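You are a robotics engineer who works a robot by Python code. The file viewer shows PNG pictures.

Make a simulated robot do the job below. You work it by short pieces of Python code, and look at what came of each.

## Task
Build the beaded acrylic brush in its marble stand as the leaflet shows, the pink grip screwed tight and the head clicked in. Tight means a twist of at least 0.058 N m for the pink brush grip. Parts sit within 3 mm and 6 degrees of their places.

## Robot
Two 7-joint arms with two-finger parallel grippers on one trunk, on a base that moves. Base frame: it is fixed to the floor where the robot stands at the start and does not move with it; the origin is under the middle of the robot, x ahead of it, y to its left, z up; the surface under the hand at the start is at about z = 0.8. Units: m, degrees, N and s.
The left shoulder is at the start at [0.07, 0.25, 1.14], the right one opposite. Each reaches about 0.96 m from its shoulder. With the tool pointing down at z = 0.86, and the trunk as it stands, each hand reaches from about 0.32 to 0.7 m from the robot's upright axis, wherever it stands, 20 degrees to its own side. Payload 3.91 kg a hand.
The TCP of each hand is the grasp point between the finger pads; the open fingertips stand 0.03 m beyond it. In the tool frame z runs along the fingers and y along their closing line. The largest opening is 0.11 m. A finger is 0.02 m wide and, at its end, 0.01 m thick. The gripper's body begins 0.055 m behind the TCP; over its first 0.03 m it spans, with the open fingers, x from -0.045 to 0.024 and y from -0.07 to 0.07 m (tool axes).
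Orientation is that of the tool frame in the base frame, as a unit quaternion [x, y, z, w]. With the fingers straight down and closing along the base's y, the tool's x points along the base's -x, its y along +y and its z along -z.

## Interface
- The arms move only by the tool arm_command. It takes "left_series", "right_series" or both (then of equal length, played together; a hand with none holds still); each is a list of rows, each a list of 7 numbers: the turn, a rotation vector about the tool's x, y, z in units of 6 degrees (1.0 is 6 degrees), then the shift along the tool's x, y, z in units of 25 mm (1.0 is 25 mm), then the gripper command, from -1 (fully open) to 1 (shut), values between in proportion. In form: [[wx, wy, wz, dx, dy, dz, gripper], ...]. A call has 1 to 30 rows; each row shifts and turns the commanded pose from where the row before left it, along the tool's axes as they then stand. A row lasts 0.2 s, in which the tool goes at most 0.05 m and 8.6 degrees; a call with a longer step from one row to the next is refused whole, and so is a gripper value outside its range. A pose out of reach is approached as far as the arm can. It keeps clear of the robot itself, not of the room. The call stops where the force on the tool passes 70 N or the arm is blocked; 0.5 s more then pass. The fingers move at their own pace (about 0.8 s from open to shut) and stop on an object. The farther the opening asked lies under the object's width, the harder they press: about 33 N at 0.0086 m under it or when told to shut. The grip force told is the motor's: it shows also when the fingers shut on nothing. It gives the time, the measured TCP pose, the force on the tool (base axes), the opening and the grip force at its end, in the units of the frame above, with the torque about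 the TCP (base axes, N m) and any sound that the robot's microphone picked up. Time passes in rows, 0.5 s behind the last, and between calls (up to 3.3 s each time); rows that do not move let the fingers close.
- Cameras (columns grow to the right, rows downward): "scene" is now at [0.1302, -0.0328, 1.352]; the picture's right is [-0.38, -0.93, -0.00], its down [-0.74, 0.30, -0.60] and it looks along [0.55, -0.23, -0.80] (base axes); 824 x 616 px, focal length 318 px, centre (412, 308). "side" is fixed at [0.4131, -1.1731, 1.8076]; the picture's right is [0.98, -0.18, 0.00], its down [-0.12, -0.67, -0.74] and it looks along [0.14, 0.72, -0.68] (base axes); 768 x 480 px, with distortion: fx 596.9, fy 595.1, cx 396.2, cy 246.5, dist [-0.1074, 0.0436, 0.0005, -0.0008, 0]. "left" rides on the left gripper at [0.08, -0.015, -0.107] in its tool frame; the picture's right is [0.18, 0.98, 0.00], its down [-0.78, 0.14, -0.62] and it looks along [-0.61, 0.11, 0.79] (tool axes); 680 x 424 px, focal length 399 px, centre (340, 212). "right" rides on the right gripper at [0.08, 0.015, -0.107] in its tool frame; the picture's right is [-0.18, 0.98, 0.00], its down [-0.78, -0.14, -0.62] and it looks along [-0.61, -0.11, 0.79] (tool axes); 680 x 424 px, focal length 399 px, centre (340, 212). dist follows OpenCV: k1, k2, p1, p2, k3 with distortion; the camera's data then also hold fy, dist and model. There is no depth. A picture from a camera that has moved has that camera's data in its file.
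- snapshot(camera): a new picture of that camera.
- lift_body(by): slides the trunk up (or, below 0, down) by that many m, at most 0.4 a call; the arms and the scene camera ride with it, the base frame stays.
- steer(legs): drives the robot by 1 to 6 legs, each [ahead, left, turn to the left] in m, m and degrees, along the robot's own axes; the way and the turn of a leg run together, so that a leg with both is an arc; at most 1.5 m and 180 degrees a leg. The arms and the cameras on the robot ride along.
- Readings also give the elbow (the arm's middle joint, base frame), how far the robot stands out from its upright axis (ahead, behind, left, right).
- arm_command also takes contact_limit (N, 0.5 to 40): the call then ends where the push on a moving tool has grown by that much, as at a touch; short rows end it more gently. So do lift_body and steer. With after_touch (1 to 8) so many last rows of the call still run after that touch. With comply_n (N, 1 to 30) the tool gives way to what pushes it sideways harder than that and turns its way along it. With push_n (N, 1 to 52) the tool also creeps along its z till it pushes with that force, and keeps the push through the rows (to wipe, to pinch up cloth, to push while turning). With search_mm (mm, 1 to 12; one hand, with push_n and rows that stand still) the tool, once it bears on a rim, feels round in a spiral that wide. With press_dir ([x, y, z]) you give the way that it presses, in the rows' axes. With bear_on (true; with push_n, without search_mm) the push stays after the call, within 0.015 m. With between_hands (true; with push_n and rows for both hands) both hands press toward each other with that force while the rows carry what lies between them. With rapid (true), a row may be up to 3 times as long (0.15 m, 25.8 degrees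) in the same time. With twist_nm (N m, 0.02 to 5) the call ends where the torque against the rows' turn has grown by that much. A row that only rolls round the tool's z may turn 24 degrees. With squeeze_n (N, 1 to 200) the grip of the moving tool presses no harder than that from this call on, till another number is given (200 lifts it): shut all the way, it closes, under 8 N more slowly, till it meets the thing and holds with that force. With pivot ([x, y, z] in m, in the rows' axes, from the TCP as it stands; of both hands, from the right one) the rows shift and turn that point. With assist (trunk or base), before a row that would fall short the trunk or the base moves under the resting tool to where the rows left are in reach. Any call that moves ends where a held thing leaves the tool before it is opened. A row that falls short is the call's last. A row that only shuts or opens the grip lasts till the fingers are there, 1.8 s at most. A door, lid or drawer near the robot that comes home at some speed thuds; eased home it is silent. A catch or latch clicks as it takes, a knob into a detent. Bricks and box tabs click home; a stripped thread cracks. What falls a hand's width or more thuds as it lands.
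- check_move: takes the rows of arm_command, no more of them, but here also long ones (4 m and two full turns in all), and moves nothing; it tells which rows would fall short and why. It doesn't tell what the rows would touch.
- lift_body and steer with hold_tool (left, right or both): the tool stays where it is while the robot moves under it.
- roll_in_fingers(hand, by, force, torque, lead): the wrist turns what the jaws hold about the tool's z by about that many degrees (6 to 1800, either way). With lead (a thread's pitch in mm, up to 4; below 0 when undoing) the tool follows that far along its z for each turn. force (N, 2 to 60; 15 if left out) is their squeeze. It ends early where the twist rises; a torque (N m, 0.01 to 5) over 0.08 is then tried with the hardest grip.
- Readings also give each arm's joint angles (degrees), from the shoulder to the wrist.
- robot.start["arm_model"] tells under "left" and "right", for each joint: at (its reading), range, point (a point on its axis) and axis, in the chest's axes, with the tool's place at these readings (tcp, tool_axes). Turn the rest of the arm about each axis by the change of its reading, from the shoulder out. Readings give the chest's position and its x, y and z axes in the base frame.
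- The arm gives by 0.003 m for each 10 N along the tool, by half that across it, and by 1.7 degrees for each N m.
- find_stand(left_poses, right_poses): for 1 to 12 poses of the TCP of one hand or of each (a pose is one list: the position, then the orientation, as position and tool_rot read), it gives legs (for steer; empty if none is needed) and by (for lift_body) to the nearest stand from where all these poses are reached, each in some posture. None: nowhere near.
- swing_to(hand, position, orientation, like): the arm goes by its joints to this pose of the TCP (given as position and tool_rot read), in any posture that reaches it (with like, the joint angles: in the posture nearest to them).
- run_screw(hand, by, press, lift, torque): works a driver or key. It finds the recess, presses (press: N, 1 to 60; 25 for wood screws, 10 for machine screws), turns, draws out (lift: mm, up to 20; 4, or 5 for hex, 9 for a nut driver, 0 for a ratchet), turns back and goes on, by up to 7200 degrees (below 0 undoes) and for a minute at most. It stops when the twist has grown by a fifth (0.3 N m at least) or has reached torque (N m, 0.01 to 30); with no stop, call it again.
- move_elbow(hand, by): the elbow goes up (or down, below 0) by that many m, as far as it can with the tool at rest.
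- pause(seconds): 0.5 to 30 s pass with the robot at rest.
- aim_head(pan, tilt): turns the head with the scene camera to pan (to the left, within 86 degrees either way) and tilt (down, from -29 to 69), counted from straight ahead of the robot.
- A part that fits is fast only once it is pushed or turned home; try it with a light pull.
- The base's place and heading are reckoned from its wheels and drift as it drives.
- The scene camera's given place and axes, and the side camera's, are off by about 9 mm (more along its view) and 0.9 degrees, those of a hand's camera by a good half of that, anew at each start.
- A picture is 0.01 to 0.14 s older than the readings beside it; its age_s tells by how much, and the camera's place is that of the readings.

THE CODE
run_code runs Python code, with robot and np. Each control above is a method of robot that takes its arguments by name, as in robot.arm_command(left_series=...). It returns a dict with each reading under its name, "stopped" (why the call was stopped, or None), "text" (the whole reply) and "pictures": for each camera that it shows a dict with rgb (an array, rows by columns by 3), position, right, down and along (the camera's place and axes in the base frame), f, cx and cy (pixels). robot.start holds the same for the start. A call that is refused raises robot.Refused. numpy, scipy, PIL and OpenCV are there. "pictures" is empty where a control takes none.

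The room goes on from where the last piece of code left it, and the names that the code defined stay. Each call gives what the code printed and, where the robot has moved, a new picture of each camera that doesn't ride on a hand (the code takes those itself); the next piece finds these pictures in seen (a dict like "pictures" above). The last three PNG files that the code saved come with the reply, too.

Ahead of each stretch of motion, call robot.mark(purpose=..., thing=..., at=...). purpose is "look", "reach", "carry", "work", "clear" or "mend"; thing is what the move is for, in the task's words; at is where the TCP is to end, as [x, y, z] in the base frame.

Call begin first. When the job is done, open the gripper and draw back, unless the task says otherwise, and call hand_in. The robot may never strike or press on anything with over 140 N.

Request:
begin()

```text
The code runs in /workdir/runs/start0.
clock: 0.0
left_position: [0.5003, -0.0322, 1.0632]
left_tool_rot: [0.0, 1.0, 0.001, -0.001]
left_wrist_force: [-0.2, 0.4, 0.3]
left_moment: [0.0, -0.01, 0.01]
left_finger_gap: 0.1101
left_grip_force: 0.0
left_joint angles: [94.5, 14.2, -77.8, 100.6, -83.2, 102.2, -92.4]
left_elbow: [0.463, 0.329, 1.1745]
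right_position: [0.4578, -0.4299, 1.1514]
right_tool_rot: [0.0, 1.0, 0.001, 0.0]
right_wrist_force: [0.2, 0.4, -0.9]
right_moment: [-0.01, -0.05, 0.05]
right_finger_gap: 0.1098
right_grip_force: 0.1
right_joint angles: [-7.1, 123.1, 17.5, 111.1, 123.6, -85.8, 27.2]
right_elbow: [0.1178, -0.583, 1.3575]
trunk travel left (down, up): [-0.575, 0.365]
robot x, y, heading: [0.0014, 0.0006, 0.2]
stands out: [0.546, 0.29, 0.393, 0.67]
chest position: [0.0044, -0.0018, 1.1401]
chest axes: [[1.0, 0.0, -0.0034], [0.0, 1.0, 0.0015], [0.0034, -0.0015, 1.0]]
head pan, tilt: [-22.1, 53.1]
at 0 s; pictures: scene, side
```

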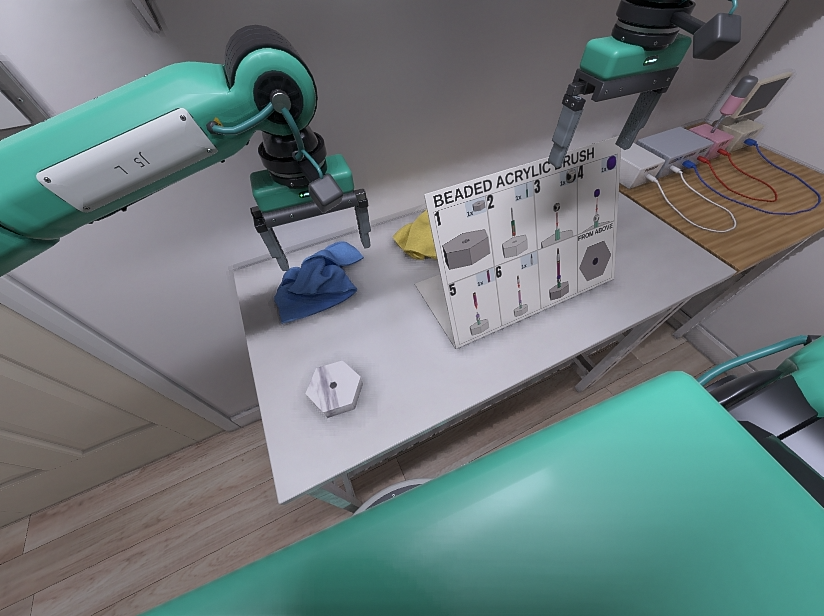

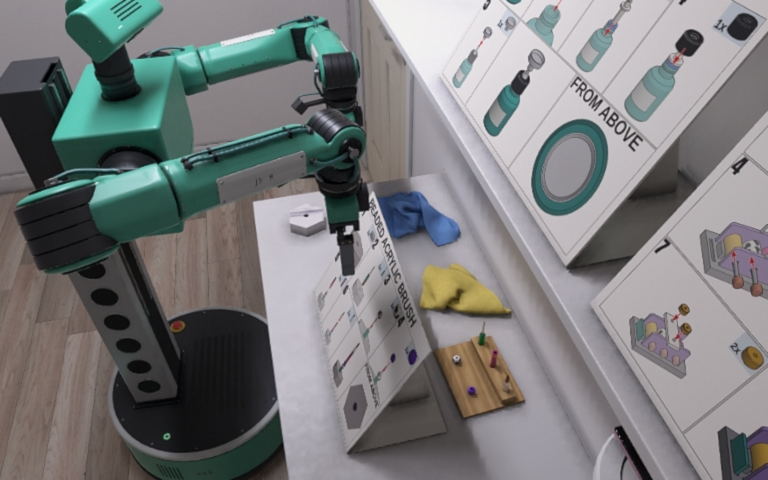

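```python
from PIL import Image
import cv2, json
print(robot.start.keys())
for k,v in robot.start.items():
    if k not in('pictures','text'): print(k,v)
P=robot.start['pictures']
for k,p in P.items(): print(k,{a:b for a,b in p.items() if a!='rgb'})
def crop(p,box,s,name):
    im=Image.fromarray(p['rgb'] if isinstance(p,dict) else p).crop(box)
    im=im.resize((int(im.width*s),int(im.height*s)),Image.LANCZOS); im.save(name)
crop(P['scene'],(410,130,640,360),4.5,'a.png')
L0=robot.snapshot(camera='left'); R0=robot.snapshot(camera='right')
print(L0.keys())
Image.fromarray(L0['pictures']['left']['rgb']).save('l.png')
Image.fromarray(R0['pictures']['right']['rgb']).save('r.png')
```

```text
dict_keys(['stopped', 'text', 'clock', 'left_position', 'left_tool_rot', 'left_wrist_force', 'left_moment', 'left_finger_gap', 'left_grip_force', 'left_joint angles', 'left_elbow', 'right_position', 'right_tool_rot', 'right_wrist_force', 'right_moment', 'right_finger_gap', 'right_grip_force', 'right_joint angles', 'right_elbow', 'trunk travel left (down, up)', 'robot x, y, heading', 'stands out', 'chest position', 'chest axes', 'head pan, tilt', 'pictures', 'arm_model'])
stopped None
clock 0.0
left_position [0.5003, -0.0322, 1.0632]
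left_tool_rot [0.0, 1.0, 0.001, -0.001]
left_wrist_force [-0.2, 0.4, 0.3]
left_moment [0.0, -0.01, 0.01]
left_finger_gap 0.1101
left_grip_force 0.0
left_joint angles [94.5, 14.2, -77.8, 100.6, -83.2, 102.2, -92.4]
left_elbow [0.463, 0.329, 1.1745]
right_position [0.4578, -0.4299, 1.1514]
right_tool_rot [0.0, 1.0, 0.001, 0.0]
right_wrist_force [0.2, 0.4, -0.9]
right_moment [-0.01, -0.05, 0.05]
right_finger_gap 0.1098
right_grip_force 0.1
right_joint angles [-7.1, 123.1, 17.5, 111.1, 123.6, -85.8, 27.2]
right_elbow [0.1178, -0.583, 1.3575]
trunk travel left (down, up) [-0.575, 0.365]
robot x, y, heading [0.0014, 0.0006, 0.2]
stands out [0.546, 0.29, 0.393, 0.67]
chest position [0.0044, -0.0018, 1.1401]
chest axes [[1.0, 0.0, -0.0034], [0.0, 1.0, 0.0015], [0.0034, -0.0015, 1.0]]
head pan, tilt [-22.1, 53.1]
arm_model {'left': {'at': [94.52, 14.19, -77.76, 100.6, -83.23, 102.22, -92.41], 'range': [[-66.0, 170.0], [-23.0, 147.0], [-147.0, 147.0], [2.0, 144.0], [-164.0, 164.0], [-115.0, 115.0], [-172.0, 172.0]], 'point': [[0.0662, 0.1761, 0.0003], [0.0662, 0.2517, 0.0002], [0.1821, 0.2812, 0.0097], [0.4571, 0.3309, 0.0365], [0.4816, 0.2167, 0.0643], [0.4916, -0.0289, 0.1181], [0.4919, -0.029, 0.0631]], 'axis': [[0.0, -1.0, 0.0015], [-0.0822, 0.0015, 0.9966], [-0.9662, -0.2453, -0.0793], [0.1321, -0.2071, -0.9694], [-0.0398, 0.976, -0.2139], [0.9991, 0.042, 0.0056], [-0.0057, 0.0021, 1.0]], 'slides': [False, False, False, False, False, False, False], 'tcp': [0.4927, -0.0293, -0.0719], 'tool_axes': [[-1.0, 0.0, -0.0057], [0.0, 1.0, -0.0021], [0.0057, -0.0021, -1.0]]}, 'right': {'at': [-7.11, 123.09, 17.52, 111.1, 123.56, -85.76, 27.17], 'range': [[-66.0, 170.0], [-23.0, 147.0], [-147.0, 147.0], [2.0, 144.0], [-164.0, 164.0], [-115.0, 115.0], [-172.0, 172.0]], 'point': [[0.0662,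 -0.1727, 0.0008], [0.0662, -0.2483, 0.0009], [0.0741, -0.3487, 0.0661], [0.112, -0.5798, 0.2209], [0.2254, -0.5404, 0.2238], [0.4488, -0.426, 0.2064], [0.4491, -0.4261, 0.1514]], 'axis': [[0.0, -1.0, 0.0015], [-0.9927, 0.0002, 0.1204], [0.0657, -0.837, 0.5432], [-0.2026, 0.5218, 0.8286], [0.8879, 0.4548, -0.0693], [0.4562, -0.8899, 0.0047], [0.0062, -0.0021, -1.0]], 'slides': [False, False, False, False, False, False, False], 'tcp': [0.45, -0.4264, 0.0164], 'tool_axes': [[-1.0, 0.0006, -0.0062], [0.0006, 1.0, -0.0021], [0.0062, -0.0021, -1.0]]}}
scene {'position': array([ 0.1302, -0.0328,  1.352 ]), 'right': array([-3.768e-01, -9.263e-01, -1.000e-04]), 'down': array([-0.7427,  0.3022, -0.5976]), 'along': array([ 0.5536, -0.2251, -0.8018]), 'f': 317.6, 'cx': 412.0, 'cy': 308.0, 'age_s': 0.027}
right {'position': array([ 0.3775, -0.4156,  1.2598]), 'right': array([ 1.78e-01,  9.84e-01, -2.00e-04]), 'down': array([ 0.7754, -0.1403,  0.6157]), 'along': array([ 0.6058, -0.1098, -0.788 ]), 'f': 399.3, 'cx': 340.0, 'cy': 212.0, 'age_s': 0.028}
left {'position': array([ 0.4203, -0.0462,  1.1718]), 'right': array([-0.1789,  0.9839,  0.0014]), 'down': array([0.7757, 0.1402, 0.6152]), 'along': array([ 0.6051,  0.1112, -0.7883]), 'f': 399.3, 'cx': 340.0, 'cy': 212.0, 'age_s': 0.032}
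side {'position': array([ 0.4131, -1.1731,  1.8076]), 'right': array([ 0.9829, -0.184 ,  0.    ]), 'down': array([-0.1245, -0.665 , -0.7364]), 'along': array([ 0.1355,  0.7238, -0.6766]), 'f': 596.9, 'cx': 396.2, 'cy': 246.5, 'fy': 595.1, 'dist': array([-0.1074,  0.0436,  0.0005, -0.0008,  0.    ]), 'model': 'radial', 'age_s': 0.042}
dict_keys(['stopped', 'text', 'taken', 'pictures'])
at 0 s; pictures: a.png, l.png, r.png
```

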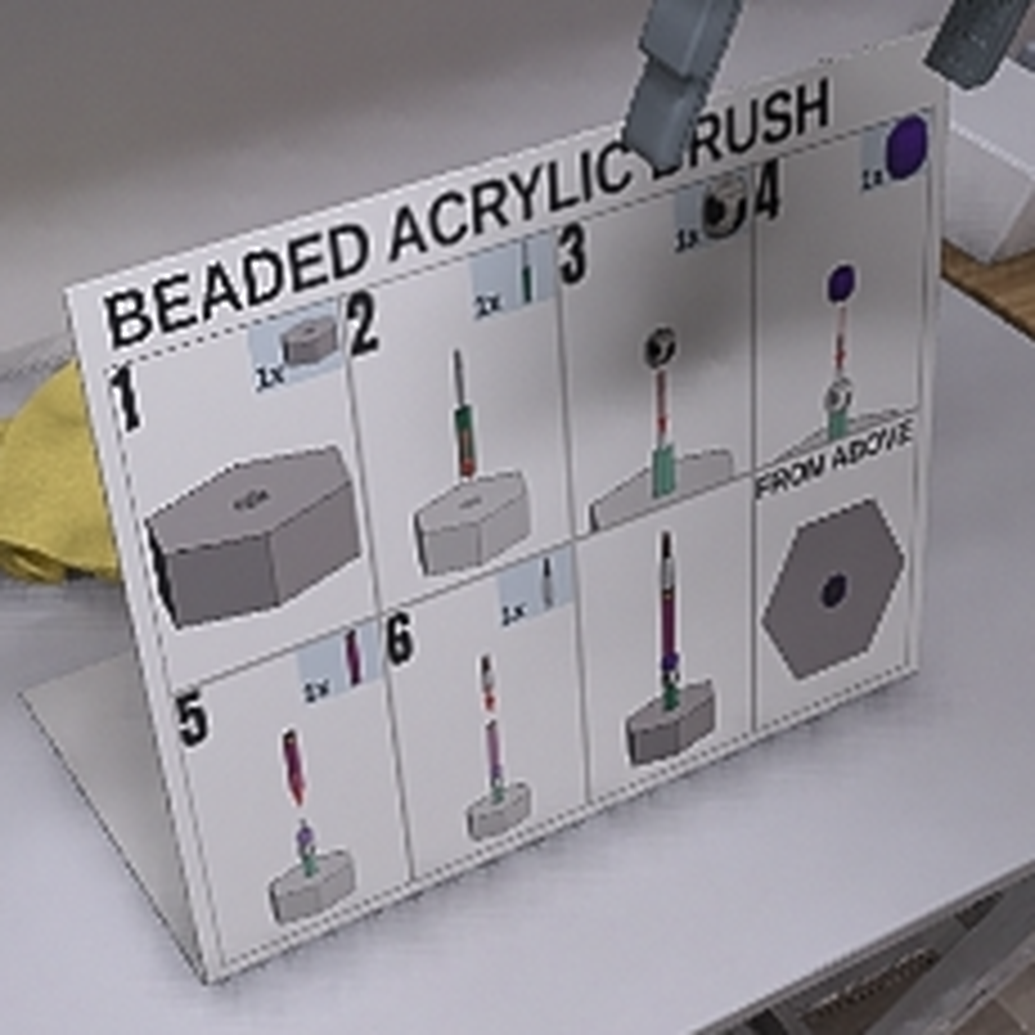

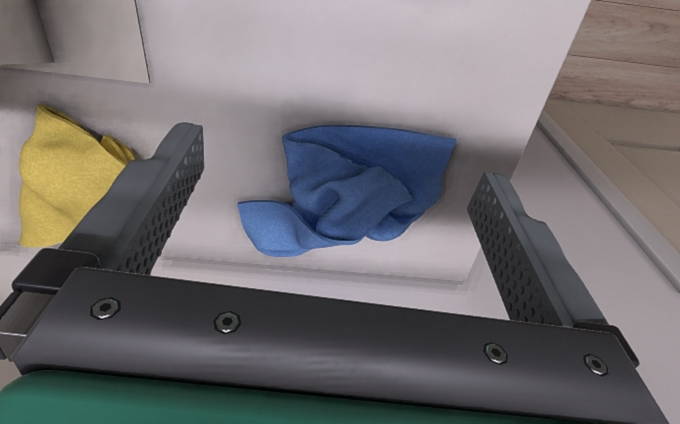

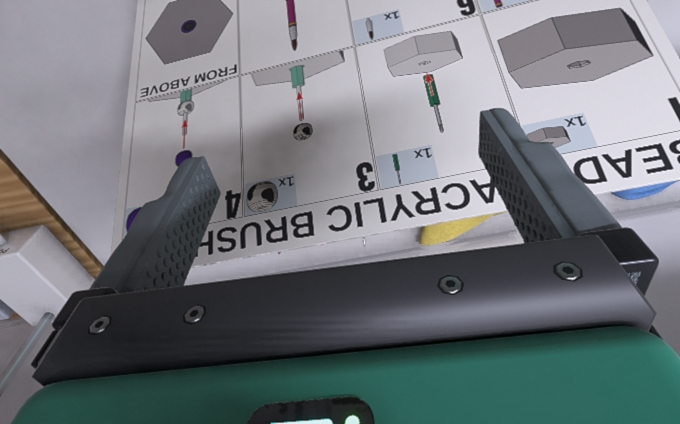

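```python
crop(P['side'],(420,300,540,430),8,'a.png')
im=Image.fromarray(R0['pictures']['right']['rgb']).rotate(180).crop((0,140,600,424)); im.resize((1500,710),Image.LANCZOS).save('b.png')
crop(P['scene'],(290,340,380,430),10,'c.png')
```

```text
at 0 s; pictures: a.png, b.png, c.png
```

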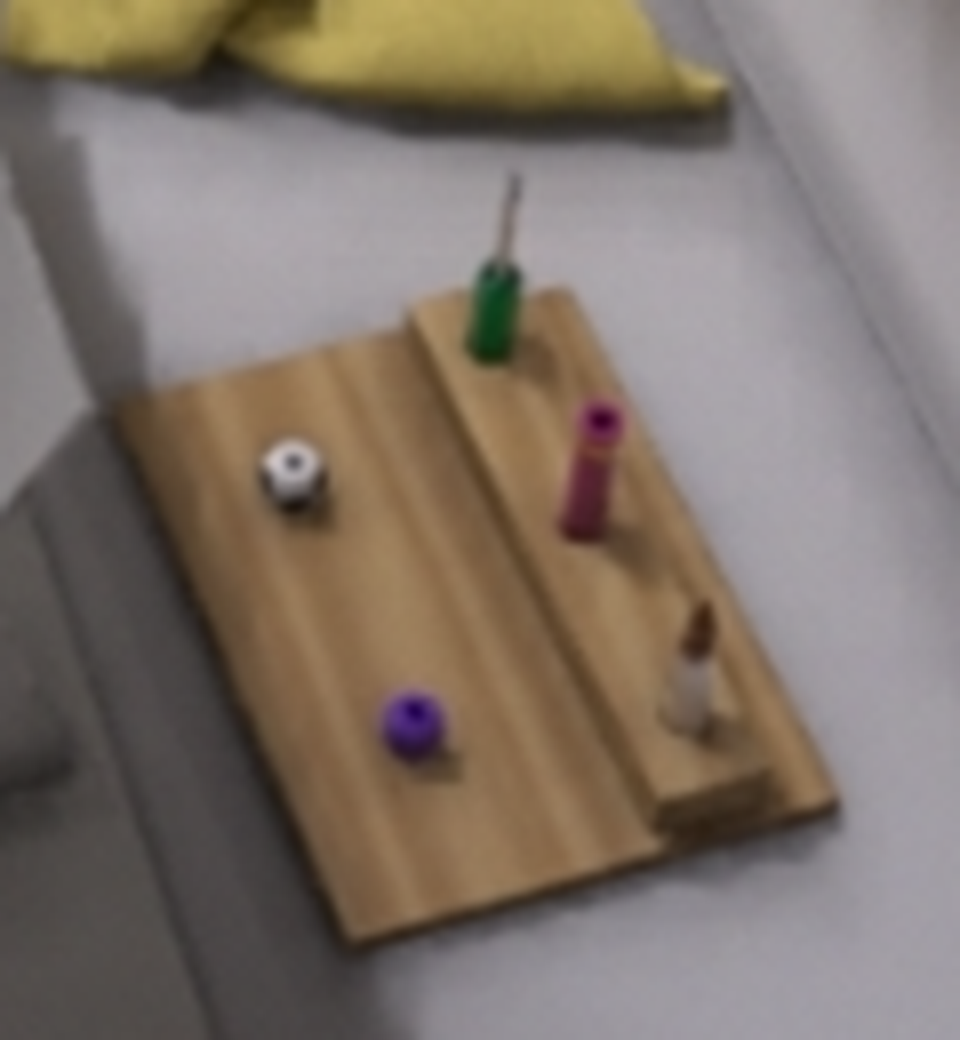

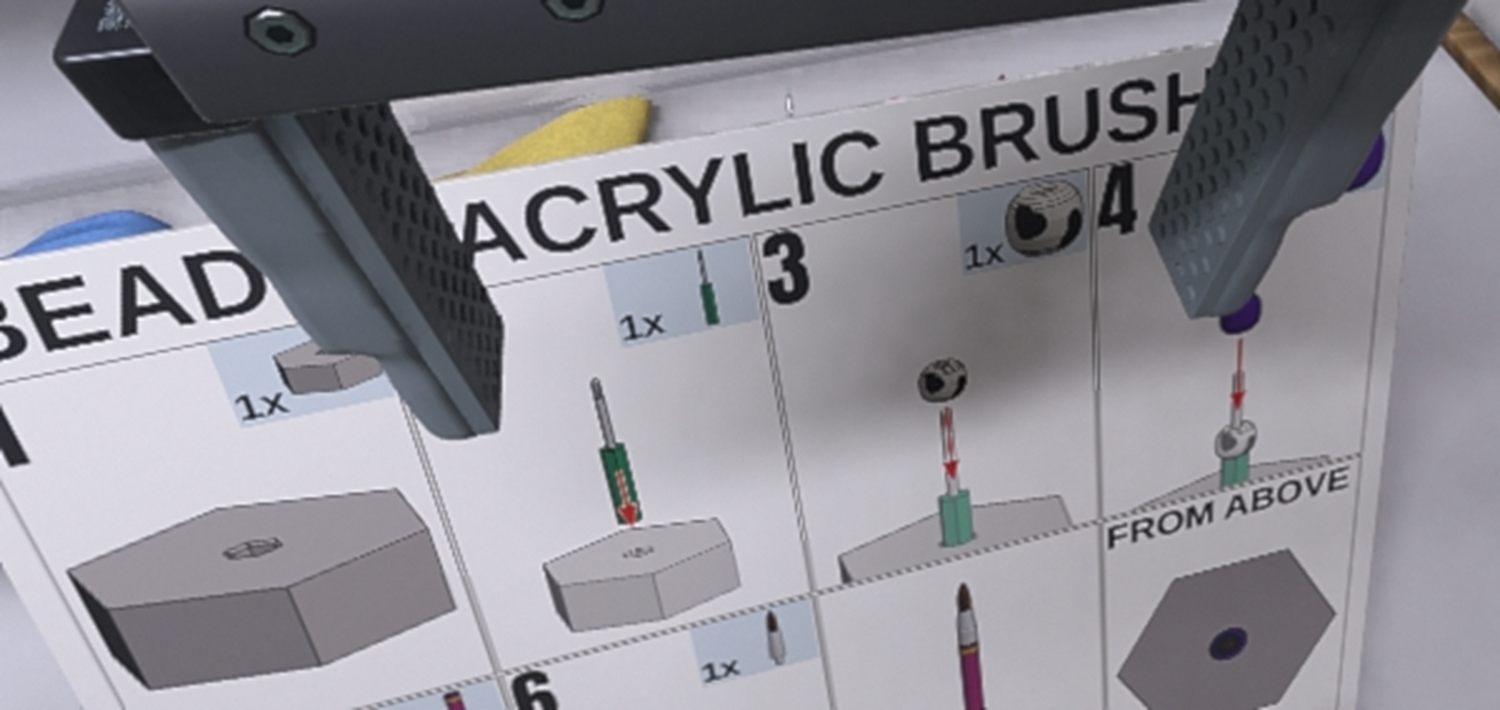

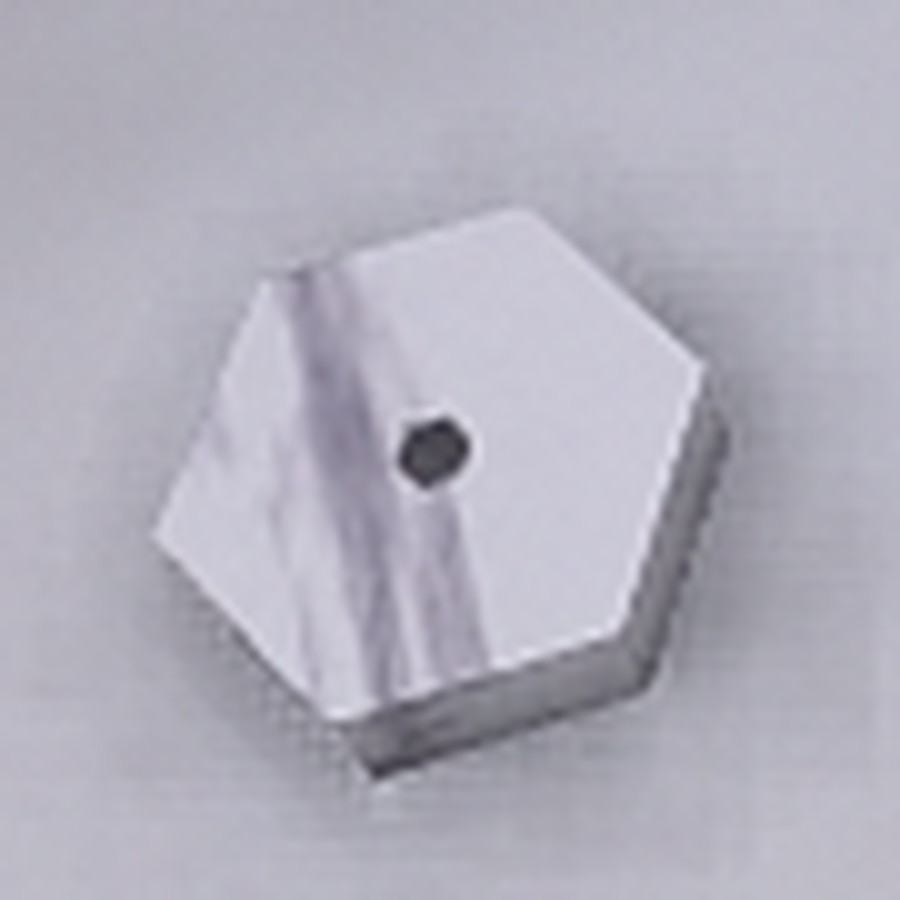

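```python
from scipy.spatial.transform import Rotation as Rot
np.set_printoptions(precision=4,suppress=True)
def ray(p,u,v):
    if 'dist' in p:
        K=np.array([[p['f'],0,p['cx']],[0,p['fy'],p['cy']],[0,0,1.]])
        x,y=cv2.undistortPoints(np.array([[[u,v]]],float),K,np.array(p['dist']))[0,0]
    else: x,y=(u-p['cx'])/p['f'],(v-p['cy'])/p['f']
    d=x*np.array(p['right'])+y*np.array(p['down'])+np.array(p['along'])
    return np.array(p['position']),d/np.linalg.norm(d)
def onz(p,u,v,z):
    o,d=ray(p,u,v); return o+d*(z-o[2])/d[2]
def proj(p,X):
    d=np.array(X)-p['position']; x,y,z=d@p['right'],d@p['down'],d@p['along']
    x,y=x/z,y/z
    if 'dist' in p:
        k1,k2,p1,p2,k3=p['dist']; r2=x*x+y*y; f=1+k1*r2+k2*r2*r2+k3*r2**3
        x,y=x*f+2*p1*x*y+p2*(r2+2*x*x),y*f+p1*(r2+2*y*y)+2*p2*x*y
        return np.array([x*p['f']+p['cx'],y*p['fy']+p['cy']])
    return np.array([x*p['f']+p['cx'],y*p['f']+p['cy']])
def tri(*obs):
    A=np.zeros((3,3));b=np.zeros(3);rs=[ray(*o) for o in obs]
    for o,d in rs:
        M=np.eye(3)-np.outer(d,d);A+=M;b+=M@o
    X=np.linalg.solve(A,b)
    return X,[round(float(np.linalg.norm(np.cross(X-o,d))),4) for o,d in rs]
sc,sd=P['scene'],P['side']
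print('hole',tri((sc,333.4,385.2),(sd,307,215)))
for n,uv in dict(hole=(333.4,385.2),a=(342,360.7),b=(360.5,376.5),c=(352,403),d=(324,412),e=(305.3,393.7),f=(317,367.7)).items(): print(n,onz(sc,*uv,0.83))
print('table corners', onz(sc,279,503,.8),onz(sc,232,266,.8),onz(sc,737,271,.8),onz(sd,254,202,.8))
print('leaflet bottom',onz(sc,456,348,.8),onz(sc,614,279,.8),onz(sd,348,453,.8), 'foot',onz(sc,415,284,.8),onz(sd,446,432,.8))
print('leaflet top right',tri((sc,620,137),(sd,432,350)), 'top left',tri((sc,425,193),(sd,372,190)))
for n,(u,v,z) in dict(rod=(491,355,.825),pink=(583,535,.825),head=(690,725,.825),b1=(293,475,.815),b2=(413,725,.815),t1=(110,405,.806),t2=(350,940,.806),t3=(838,800,.806),t4=(570,290,.825)).items(): print(n,onz(sd,420+u/8,300+v/8,z))
crop(sd,(240,150,480,330),4,'a.png')
crop(sd,(300,0,768,480),2,'b.png')
```

```text
hole (array([0.3958, 0.014 , 0.8372]), [0.0116, 0.0116])
hole [0.3872 0.01   0.83  ]
a [ 0.4277 -0.0159  0.83  ]
b [ 0.3851 -0.0383  0.83  ]
c [ 0.3445 -0.0114  0.83  ]
d [0.3473 0.0355 0.83  ]
e [0.3903 0.0581 0.83  ]
f [0.431  0.0293 0.83  ]
table corners [0.2508 0.1317 0.8   ] [0.7912 0.1657 0.8   ] [ 0.3221 -0.9435  0.8   ] [0.2659 0.1537 0.8   ]
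leaflet bottom [ 0.3869 -0.2313  0.8   ] [ 0.4122 -0.6546  0.8   ] [ 0.4254 -0.629   0.8   ] foot [ 0.5724 -0.2201  0.8   ] [ 0.6119 -0.62    0.8   ]
leaflet top right (array([ 0.5642, -0.6299,  1.0662]), [0.009, 0.009]) top left (array([ 0.5373, -0.2143,  1.0669]), [0.0091, 0.0091])
rod [ 0.7281 -0.45    0.825 ]
pink [ 0.7347 -0.5094  0.825 ]
head [ 0.7436 -0.5687  0.825 ]
b1 [ 0.6704 -0.4704  0.815 ]
b2 [ 0.6801 -0.5494  0.815 ]
t1 [ 0.6315 -0.4331  0.806 ]
t2 [ 0.6514 -0.5996  0.806 ]
t3 [ 0.7789 -0.585   0.806 ]
t4 [ 0.7547 -0.4332  0.825 ]
at 0 s; pictures: a.png, b.png
```

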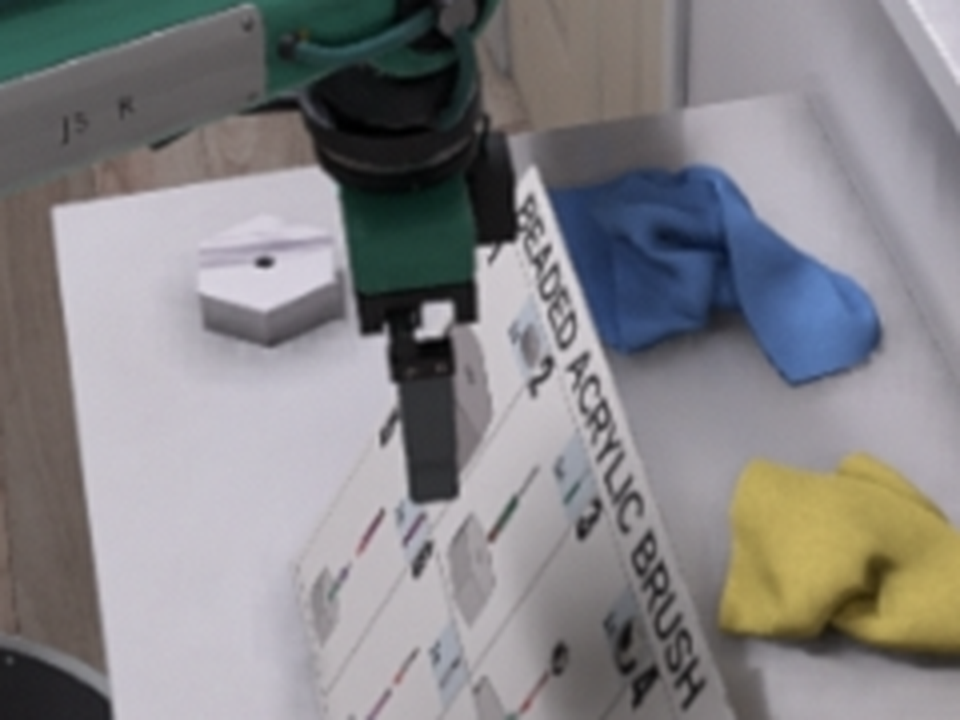

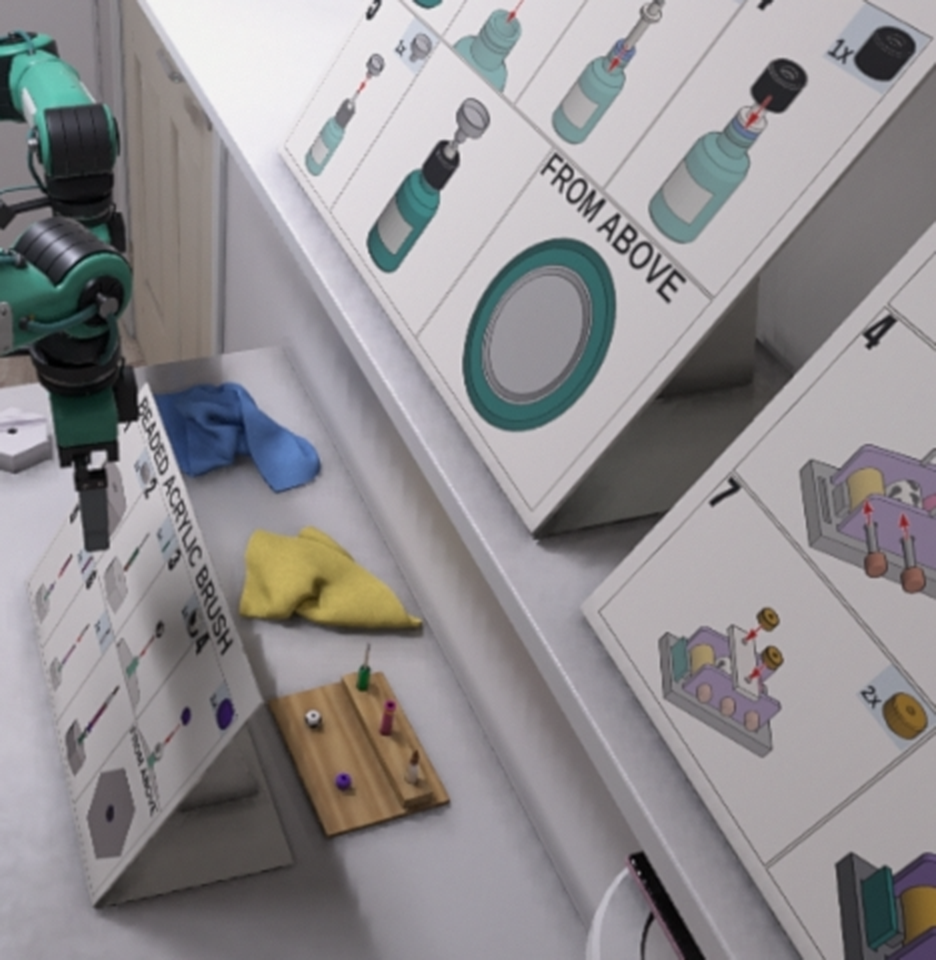

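```python
robot.mark(purpose="look",thing="shelf above the tray of parts",at=[0.4578,-0.4299,1.1514])
r=robot.aim_head(pan=-22,tilt=22)
print(r['text'])
```

```text
clock: 1.4
left_position: [0.5001, -0.0324, 1.0635]
left_tool_rot: [0.0, 1.0, 0.001, -0.001]
left_wrist_force: [0.9, -0.6, 1.6]
left_moment: [-0.02, 0.02, 0.01]
left_finger_gap: 0.1101
left_grip_force: 0.0
left_joint angles: [94.6, 14.1, -77.7, 100.6, -83.2, 102.3, -92.4]
left_elbow: [0.463, 0.329, 1.1745]
right_position: [0.4581, -0.4302, 1.1511]
right_tool_rot: [0.0, 1.0, 0.001, -0.001]
right_wrist_force: [-0.7, 0.2, -0.4]
right_moment: [0.04, -0.02, 0.02]
right_finger_gap: 0.1098
right_grip_force: 0.1
right_joint angles: [-7.2, 123.1, 17.5, 111.0, 123.6, -85.8, 27.1]
right_elbow: [0.1178, -0.583, 1.3575]
trunk travel left (down, up): [-0.575, 0.365]
robot x, y, heading: [0.0014, 0.0006, 0.2]
stands out: [0.546, 0.29, 0.392, 0.67]
chest position: [0.0044, -0.0018, 1.1401]
chest axes: [[1.0, 0.0, -0.0034], [0.0, 1.0, 0.0015], [0.0034, -0.0015, 1.0]]
head pan, tilt: [-22.1, 22.0]
at 1 s; pictures: scene, side
```

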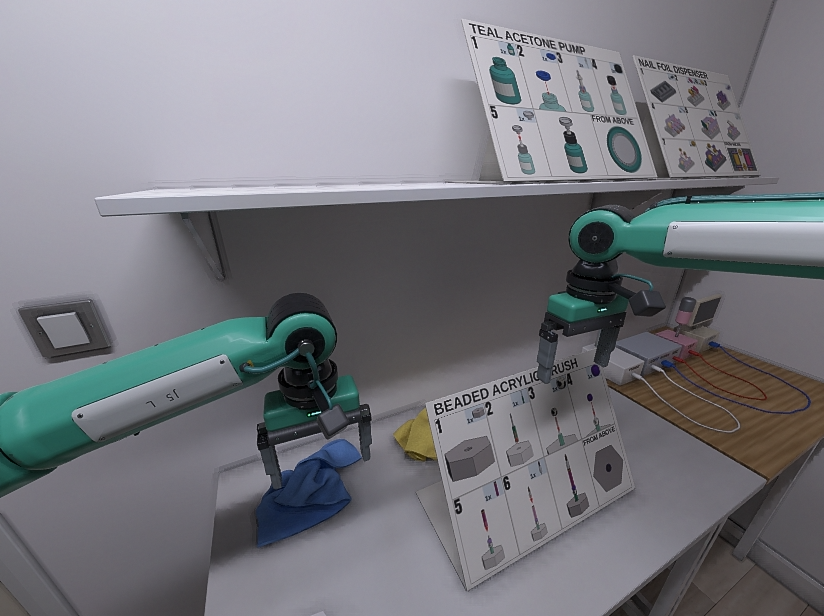

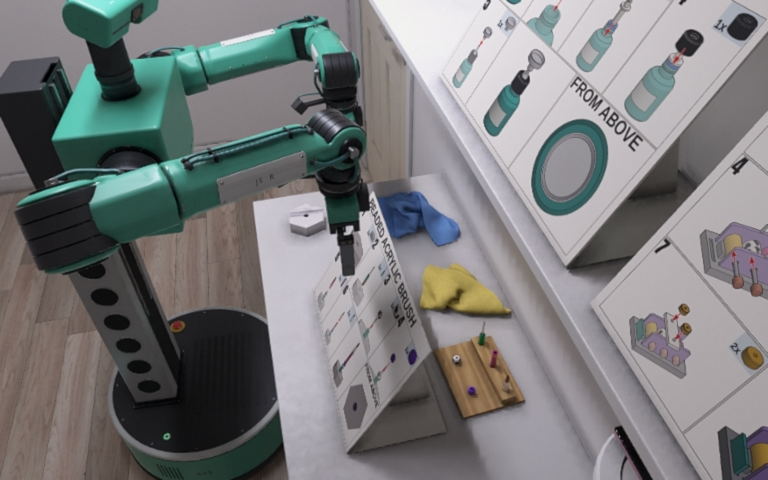

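```python
s2=seen['scene']; print({a:b for a,b in s2.items() if a!='rgb'})
print('pump leaflet BL',tri((s2,503,181),(sd,441,76)),'BR',tri((s2,657,177),(sd,568,268)),'TR',tri((s2,620,52),(sd,766,18)))
print('foil BL',tri((s2,670,177),(sd,591,304)))
print('leaflet TL',tri((s2,425,403),(sd,372,190)),tri((s2,425,403),(sc,425,193)))
# shelf front edge: plane from side cam
def plane(p,a,b):
    o,d1=ray(p,*a);_,d2=ray(p,*b);n=np.cross(d1,d2);return o,n/np.linalg.norm(n)
def hit(p,uv,pl):
    o,d=ray(p,*uv);return o+d*((pl[0]-o)@pl[1])/(d@pl[1])
pl=plane(sd,(367,0),(680,478))
for uv in [(95,198),(300,191),(500,184),(776,178)]: print('shelf top edge',hit(s2,uv,pl))
print('table back',onz(sd,443,174,.8),onz(sd,590,455,.8),onz(s2,218,472,.8))
crop(s2,(60,150,460,300),3,'a.png')
```

```text
{'position': array([ 0.1517, -0.0415,  1.4038]), 'right': array([-0.3761, -0.9266, -0.0001]), 'down': array([-0.3498,  0.1421, -0.926 ]), 'along': array([ 0.858 , -0.3482, -0.3775]), 'f': 317.6, 'cx': 412.0, 'cy': 308.0, 'age_s': 0.051}
pump leaflet BL (array([ 0.6245, -0.3952,  1.4036]), [0.0041, 0.0041]) BR (array([ 0.6445, -0.812 ,  1.4098]), [0.0042, 0.0042]) TR (array([ 0.7735, -0.7898,  1.6517]), [0.0096, 0.0096])
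foil BL (array([ 0.6468, -0.8594,  1.4098]), [0.0043, 0.0043])
leaflet TL (array([ 0.5377, -0.2161,  1.0705]), [0.0073, 0.0073]) (array([ 0.5698, -0.2359,  1.0331]), [0.0002, 0.0002])
shelf top edge [0.5626 0.1185 1.3866]
shelf top edge [ 0.5766 -0.0695  1.39  ]
shelf top edge [ 0.5991 -0.3734  1.3958]
shelf top edge [ 0.682  -1.4072  1.4051]
table back [0.8047 0.1847 0.8   ] [ 0.8606 -0.7188  0.8   ] [0.7918 0.164  0.8   ]
at 1 s; pictures: a.png
```

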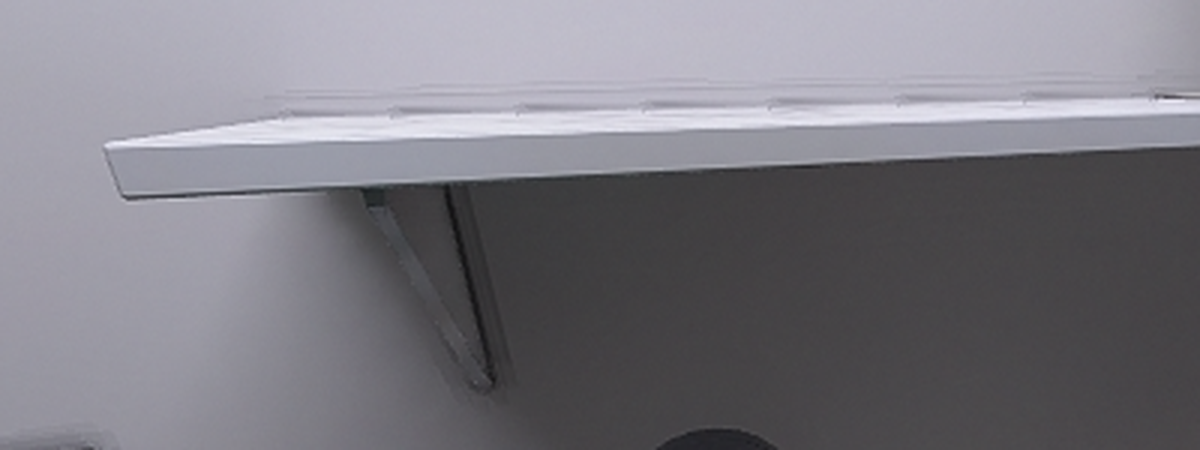

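```python
AM=robot.start['arm_model']
def fk(hand,q):
    m=AM[hand]; R=np.eye(3); t=np.zeros(3); pts=[];axs=[]
    for i in range(7):
        p=np.array(m['point'][i]);a=np.array(m['axis'][i]);a=a/np.linalg.norm(a)
        pts.append(R@p+t);axs.append(R@a)
        Ri=Rot.from_rotvec(a*np.radians(q[i]-m['at'][i])).as_matrix()
        t=R@(p-Ri@p)+t; R=R@Ri
    return R@np.array(m['tcp'])+t,R@np.array(m['tool_axes']).T,np.array(pts),np.array(axs)
from scipy.optimize import least_squares
def Rz(d): return Rot.from_euler('z',d,degrees=True).as_matrix()
RD=np.array([[-1,0,0],[0,1,0],[0,0,-1.]])
def ik(hand,base,pos,R,q0,elz=None):
    bx,by,h,cz=base; Rb=Rz(h); c=np.array([bx,by,cz])+Rb@np.array([0.004,-0.002,0])
    rg=np.array(AM[hand]['range']); q0=np.clip(q0,rg[:,0]+2.1,rg[:,1]-2.1)
    def f(q):
        p,Rt,pts,_=fk(hand,q)
        e=[*(1000*(Rb@p+c-pos)),*(200*Rot.from_matrix(Rb@Rt@R.T).as_rotvec()),*(0.003*(q-q0))]
        if elz is not None: e.append(30*((Rb@pts[3]+c)[2]-elz))
        return e
    s=least_squares(f,q0,bounds=(rg[:,0]+2,rg[:,1]-2))
    p,Rt,pts,_=fk(hand,s.x)
    return s.x,np.linalg.norm(s.fun[:6]),pts@Rb.T+c
def segd(a,b,c,d):
    t=np.linspace(0,1,41)[:,None];A=a+t*(b-a);v=d-c
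    s=np.clip((A-c)@v/(v@v),0,1)[:,None];return np.linalg.norm(A-c-s*v,axis=1).min()
LT=(np.array([0.537,-0.21,1.07]),np.array([0.564,-0.645,1.07]))
SH=(np.array([0.563,0.12,1.365]),np.array([0.65,-1.1,1.365]))
def clear(pts): return round(min(segd(pts[3],pts[5],*LT),segd(pts[1],pts[3],*LT)),3),round(segd(pts[3],pts[5],*SH),3)
print('base disc',[onz(sd,u,v,0.3) for u,v in[(108,385),(200,308),(190,450),(275,400)]])
print('leg',[onz(sc,u,v,z) for u,v,z in [(312,493,.74),(335,505,.6),(352,510,.5),(352,510,.3),(583,388,0)]])
crop(sc,(260,440,460,560),5,'a.png')
keys=dict(lane=(0.70,-0.15,0.98),lane2=(0.71,-0.35,0.98),rod=(0.728,-0.45,0.86),b1=(0.67,-0.47,0.84),b2=(0.68,-0.55,0.84),head=(0.744,-0.569,0.86),corner=(0.55,-0.08,0.98),stand=(0.39,0.01,0.87),standhi=(0.39,0.01,1.0))
for base in [(0.02,-0.19,20,1.30),(0.04,-0.2,20,1.36),(0.08,-0.2,10,1.34),(0.04,-0.2,20,1.44)]:
    print(base);q=np.array(AM['right']['at'])
    for k,v in keys.items():
        q,e,pts=ik('right',base,np.array(v),RD,q)
        print('  ',k,q.round(0),round(e,2),pts[3].round(2),clear(pts))
```

```text
base disc [array([-0.2623, -0.0132,  0.3   ]), array([0.0043, 0.2583, 0.3   ]), array([ 0.001 , -0.2756,  0.3   ]), array([ 0.242 , -0.1521,  0.3   ])]
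leg [array([0.2577, 0.0963, 0.74  ]), array([0.2484, 0.0871, 0.6   ]), array([0.2401, 0.0696, 0.5   ]), array([0.2659, 0.0937, 0.3   ]), array([ 0.3625, -0.9523,  0.    ])]
(0.02, -0.19, 20, 1.3)
   lane [-64. 145.  37. 101. 108. -39.  70.] 81.78 [ 0.54 -0.5   1.43] (np.float64(0.184), np.float64(0.024))
   lane2 [-64. 138.  27.  94. 113. -47.  51.] 0.0 [ 0.52 -0.55  1.42] (np.float64(0.191), np.float64(0.034))
   rod [-64. 144.   0.  93. 140. -19.  25.] 54.6 [ 0.53 -0.52  1.43] (np.float64(0.135), np.float64(0.041))
   b1 [-64. 138.  -0.  99. 121. -16.  39.] 48.16 [ 0.52 -0.56  1.42] (np.float64(0.085), np.float64(0.065))
   b2 [-64. 129.  -0.  93. 123. -21.  26.] 38.6 [ 0.5  -0.61  1.39] (np.float64(0.082), np.float64(0.093))
   head [-64. 131.   0.  84. 138. -25.  12.] 48.85 [ 0.5 -0.6  1.4] (np.float64(0.129), np.float64(0.074))
   corner [-64. 145.  43. 118.  95. -38.  93.] 104.77 [ 0.54 -0.5   1.44] (np.float64(0.147), np.float64(0.061))
   stand [-64. 145.  38. 132.  78. -24. 113.] 244.3 [ 0.54 -0.5   1.43] (np.float64(0.145), np.float64(0.086))
   standhi [-64. 145.  52. 132.  89. -35. 111.] 175.03 [ 0.53 -0.5   1.44] (np.float64(0.203), np.float64(0.093))
(0.04, -0.2, 20, 1.36)
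   lane [-64. 145.  32. 105. 103. -30.  74.] 116.97 [ 0.56 -0.51  1.49] (np.float64(0.201), np.float64(0.005))
   lane2 [-64. 145.  15.  98. 117. -30.  53.] 20.0 [ 0.56 -0.52  1.49] (np.float64(0.189), np.float64(0.008))
   rod [-64. 142.  -0.  98. 125. -13.  38.] 101.34 [ 0.55 -0.54  1.48] (np.float64(0.139), np.float64(0.016))
   b1 [-64. 134.  -0. 103. 102. -13.  54.] 98.81 [ 0.53 -0.59  1.47] (np.float64(0.089), np.float64(0.048))
   b2 [-64. 124.  -0.  98. 106. -16.  40.] 84.81 [ 0.5  -0.65  1.44] (np.float64(0.08), np.float64(0.079))
   head [-64. 127.   0.  90. 125. -18.  23.] 89.23 [ 0.51 -0.63  1.45] (np.float64(0.131), np.float64(0.052))
   corner [-64. 145.  37. 121.  89. -30.  97.] 144.87 [ 0.56 -0.51  1.49] (np.float64(0.178), np.float64(0.044))
   stand [-64. 145.  34. 133.  73. -21. 116.] 293.26 [ 0.56 -0.51  1.49] (np.float64(0.178), np.float64(0.081))
   standhi [-64. 145.  46. 134.  83. -29. 114.] 215.59 [ 0.55 -0.51  1.5 ] (np.float64(0.226), np.float64(0.092))
(0.08, -0.2, 10, 1.34)
   lane [-64. 145.  40. 112.  98. -31.  75.] 164.3 [ 0.53 -0.6   1.48] (np.float64(0.2), np.float64(0.019))
   lane2 [-64. 145.  28. 104. 106. -35.  60.] 50.65 [ 0.53 -0.6   1.47] (np.float64(0.185), np.float64(0.015))
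   rod [-64. 145.  10. 102. 112. -17.  47.] 109.47 [ 0.53 -0.6   1.47] (np.float64(0.132), np.float64(0.035))
   b1 [-64. 145.   5. 107. 102. -13.  57.] 104.36 [ 0.53 -0.61  1.47] (np.float64(0.089), np.float64(0.05))
   b2 [-64. 142.  -0. 102. 116. -12.  38.] 92.27 [ 0.52 -0.63  1.46] (np.float64(0.087), np.float64(0.059))
   head [-64. 144.  -0.  94. 136. -15.  19.] 94.55 [ 0.53 -0.61  1.47] (np.float64(0.136), np.float64(0.036))
   corner [-64. 145.  44. 126.  88. -30.  94.] 193.12 [ 0.53 -0.6   1.48] (np.float64(0.187), np.float64(0.064))
   stand [-64. 145.  39. 138.  73. -21. 112.] 334.16 [ 0.53 -0.6   1.48] (np.float64(0.184), np.float64(0.1))
   standhi [-64. 145.  51. 139.  84. -28. 110.] 263.57 [ 0.53 -0.59  1.48] (np.float64(0.232), np.float64(0.107))
(0.04, -0.2, 20, 1.44)
   lane [-64. 145.  25. 107.  99. -22.  76.] 171.08 [ 0.56 -0.52  1.57] (np.float64(0.238), np.float64(0.02))
   lane2 [-64. 145.   9. 102. 113. -18.  56.] 83.8 [ 0.56 -0.52  1.57] (np.float64(0.208), np.float64(0.021))
   rod [-64. 137.  -0. 101. 110. -10.  48.] 173.89 [ 0.54 -0.58  1.55] (np.float64(0.166), np.float64(0.01))
   b1 [-64. 127.  -0. 105.  89. -11.  61.] 172.12 [ 0.51 -0.63  1.53] (np.float64(0.125), np.float64(0.053))
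   b2 [-64. 117.  -0.  99.  93. -13.  47.] 155.78 [ 0.48 -0.69  1.5 ] (np.float64(0.104), np.float64(0.084))
   head [-64. 122.   0.  93. 111. -14.  32.] 157.91 [ 0.49 -0.66  1.52] (np.float64(0.143), np.float64(0.047))
   corner [-64. 145.  30. 121.  84. -23.  99.] 197.08 [ 0.56 -0.51  1.57] (np.float64(0.227), np.float64(0.042))
   stand [-64. 145.  28. 132.  68. -17. 118.] 348.9 [ 0.56 -0.51  1.57] (np.float64(0.232), np.float64(0.093))
   standhi [-64. 145.  38. 133.  77. -23. 115.] 261.26 [ 0.56 -0.51  1.57] (np.float64(0.27), np.float64(0.105))
at 1 s; pictures: a.png
```

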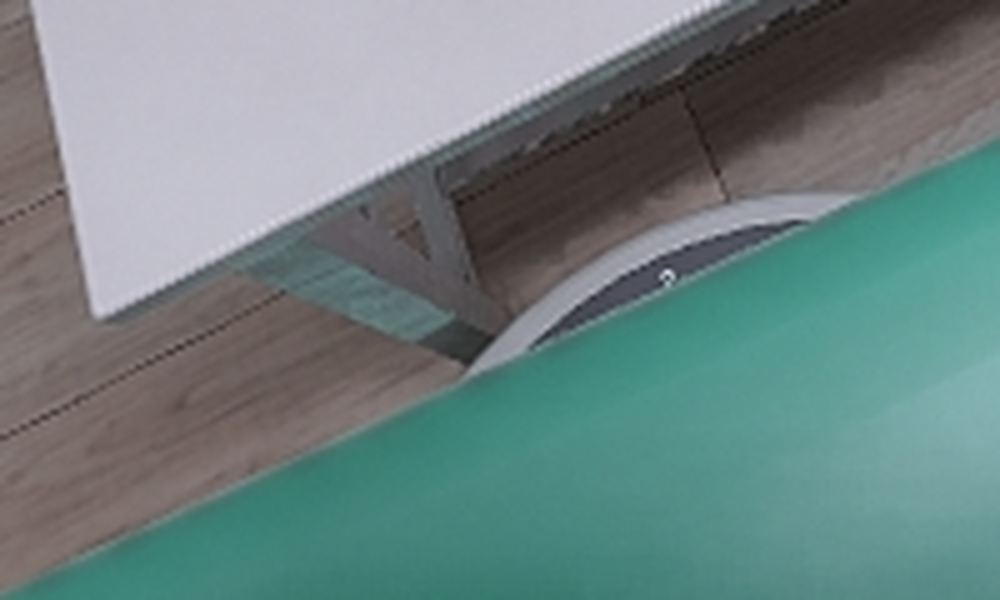

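```python
def postures(hand,base,pos,R,step=10):
    # sweep of the elbow's swivel; both shoulder and wrist branches
    bx,by,h,cz=base; Rb=Rz(h); c=np.array([bx,by,cz])+Rb@np.array([0.004,-0.002,0])
    m=AM[hand]; pt=np.array(m['point']); ax=np.array(m['axis']); at=np.array(m['at']); rg=np.array(m['range'])
    out=[];rs=np.random.RandomState(0)
    S=Rb@pt[1]+c; W=pos-R[:,2]*0.19; d=np.linalg.norm(W-S); u=(W-S)/d
    a=(0.4005**2-0.3705**2+d*d)/(2*d)
    if a>0.4: return []
    rr=np.sqrt(0.4005**2-a*a); up=np.array([0,0,1.])-u*u[2]; up/=np.linalg.norm(up); sdv=np.cross(u,up)*(1 if hand=='right' else -1)
    for sw in range(0,130,step):
        E=S+a*u+rr*(np.cos(np.radians(sw))*up+np.sin(np.radians(sw))*sdv)
        sols=[]
        sg=1 if hand=='right' else -1
        for q0 in ([90,40,70*sg,90,80*sg,-80*sg,0],[0,120,10*sg,90,110*sg,-60*sg,0],[90,40,70*sg,90,80,80,0],[90,40,70*sg,90,-80,80,0],[90,40,70*sg,90,-80,-80,0],[90,40,70*sg,90,80,-80,0]):
            def f(q):
                p,Rt,pts,_=fk(hand,q)
                return [*(1000*(Rb@p+c-pos)),*(200*Rot.from_matrix(Rb@Rt@R.T).as_rotvec()),*(100*(Rb@pts[3]+c-E))]
            s=least_squares(f,q0,bounds=(rg[:,0],rg[:,1]),max_nfev=25)
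            if np.linalg.norm(s.fun)<2 and not any(np.abs(s.x-z).max()<5 for z in sols): sols.append(s.x)
        pts=fk(hand,sols[0])[2]@Rb.T+c if sols else None
        if sols: out.append((sw,E,sols,pts))
    return out
import time;t=time.time()
base=(0.03,-0.19,20,1.34)
for k in ['b1','stand']:
    print(k)
    for sw,E,sols,pts in postures('right',base,np.array(keys[k]),RD,15):
        print('  ',sw,E.round(2),clear(pts),[list(s.round(0).astype(int).tolist()) for s in sols])
print(time.time()-t)
```

```text
b1
   45 [ 0.51 -0.63  1.33] (np.float64(0.082), np.float64(0.11)) [[90, 56, -143, 88, 93, -37, 50]]
   60 [ 0.48 -0.66  1.28] (np.float64(0.066), np.float64(0.161)) [[75, 63, -119, 88, 83, -48, 49]]
   75 [ 0.44 -0.68  1.23] (np.float64(0.044), np.float64(0.217)) [[53, 65, -88, 88, 74, -58, 47]]
   90 [ 0.41 -0.69  1.17] (np.float64(0.019), np.float64(0.267)) [[31, 62, -57, 88, 66, -68, 43]]
   105 [ 0.37 -0.67  1.12] (np.float64(0.006), np.float64(0.304)) [[17, 55, -34, 88, 57, -78, 37]]
   120 [ 0.35 -0.64  1.07] (np.float64(0.027), np.float64(0.326)) [[10, 46, -18, 88, 47, -86, 31]]
stand
   45 [ 0.51 -0.18  1.36] (np.float64(0.203), np.float64(0.07)) [[94, -12, -141, 97, 87, -38, 128]]
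   75 [ 0.55 -0.27  1.25] (np.float64(0.128), np.float64(0.123)) [[78, 2, -122, 97, 72, -60, 123]]
   90 [ 0.54 -0.3   1.19] (np.float64(0.09), np.float64(0.184)) [[69, 7, -111, 97, 65, -71, 118]]
   105 [ 0.51 -0.33  1.13] (np.float64(0.066), np.float64(0.25)) [[58, 10, -99, 97, 57, -81, 113]]
   120 [ 0.47 -0.35  1.07] (np.float64(0.072), np.float64(0.318)) [[47, 10, -87, 97, 48, -90, 105]]
19.100576639175415
at 1 s; pictures: none, as the robot has not moved
```

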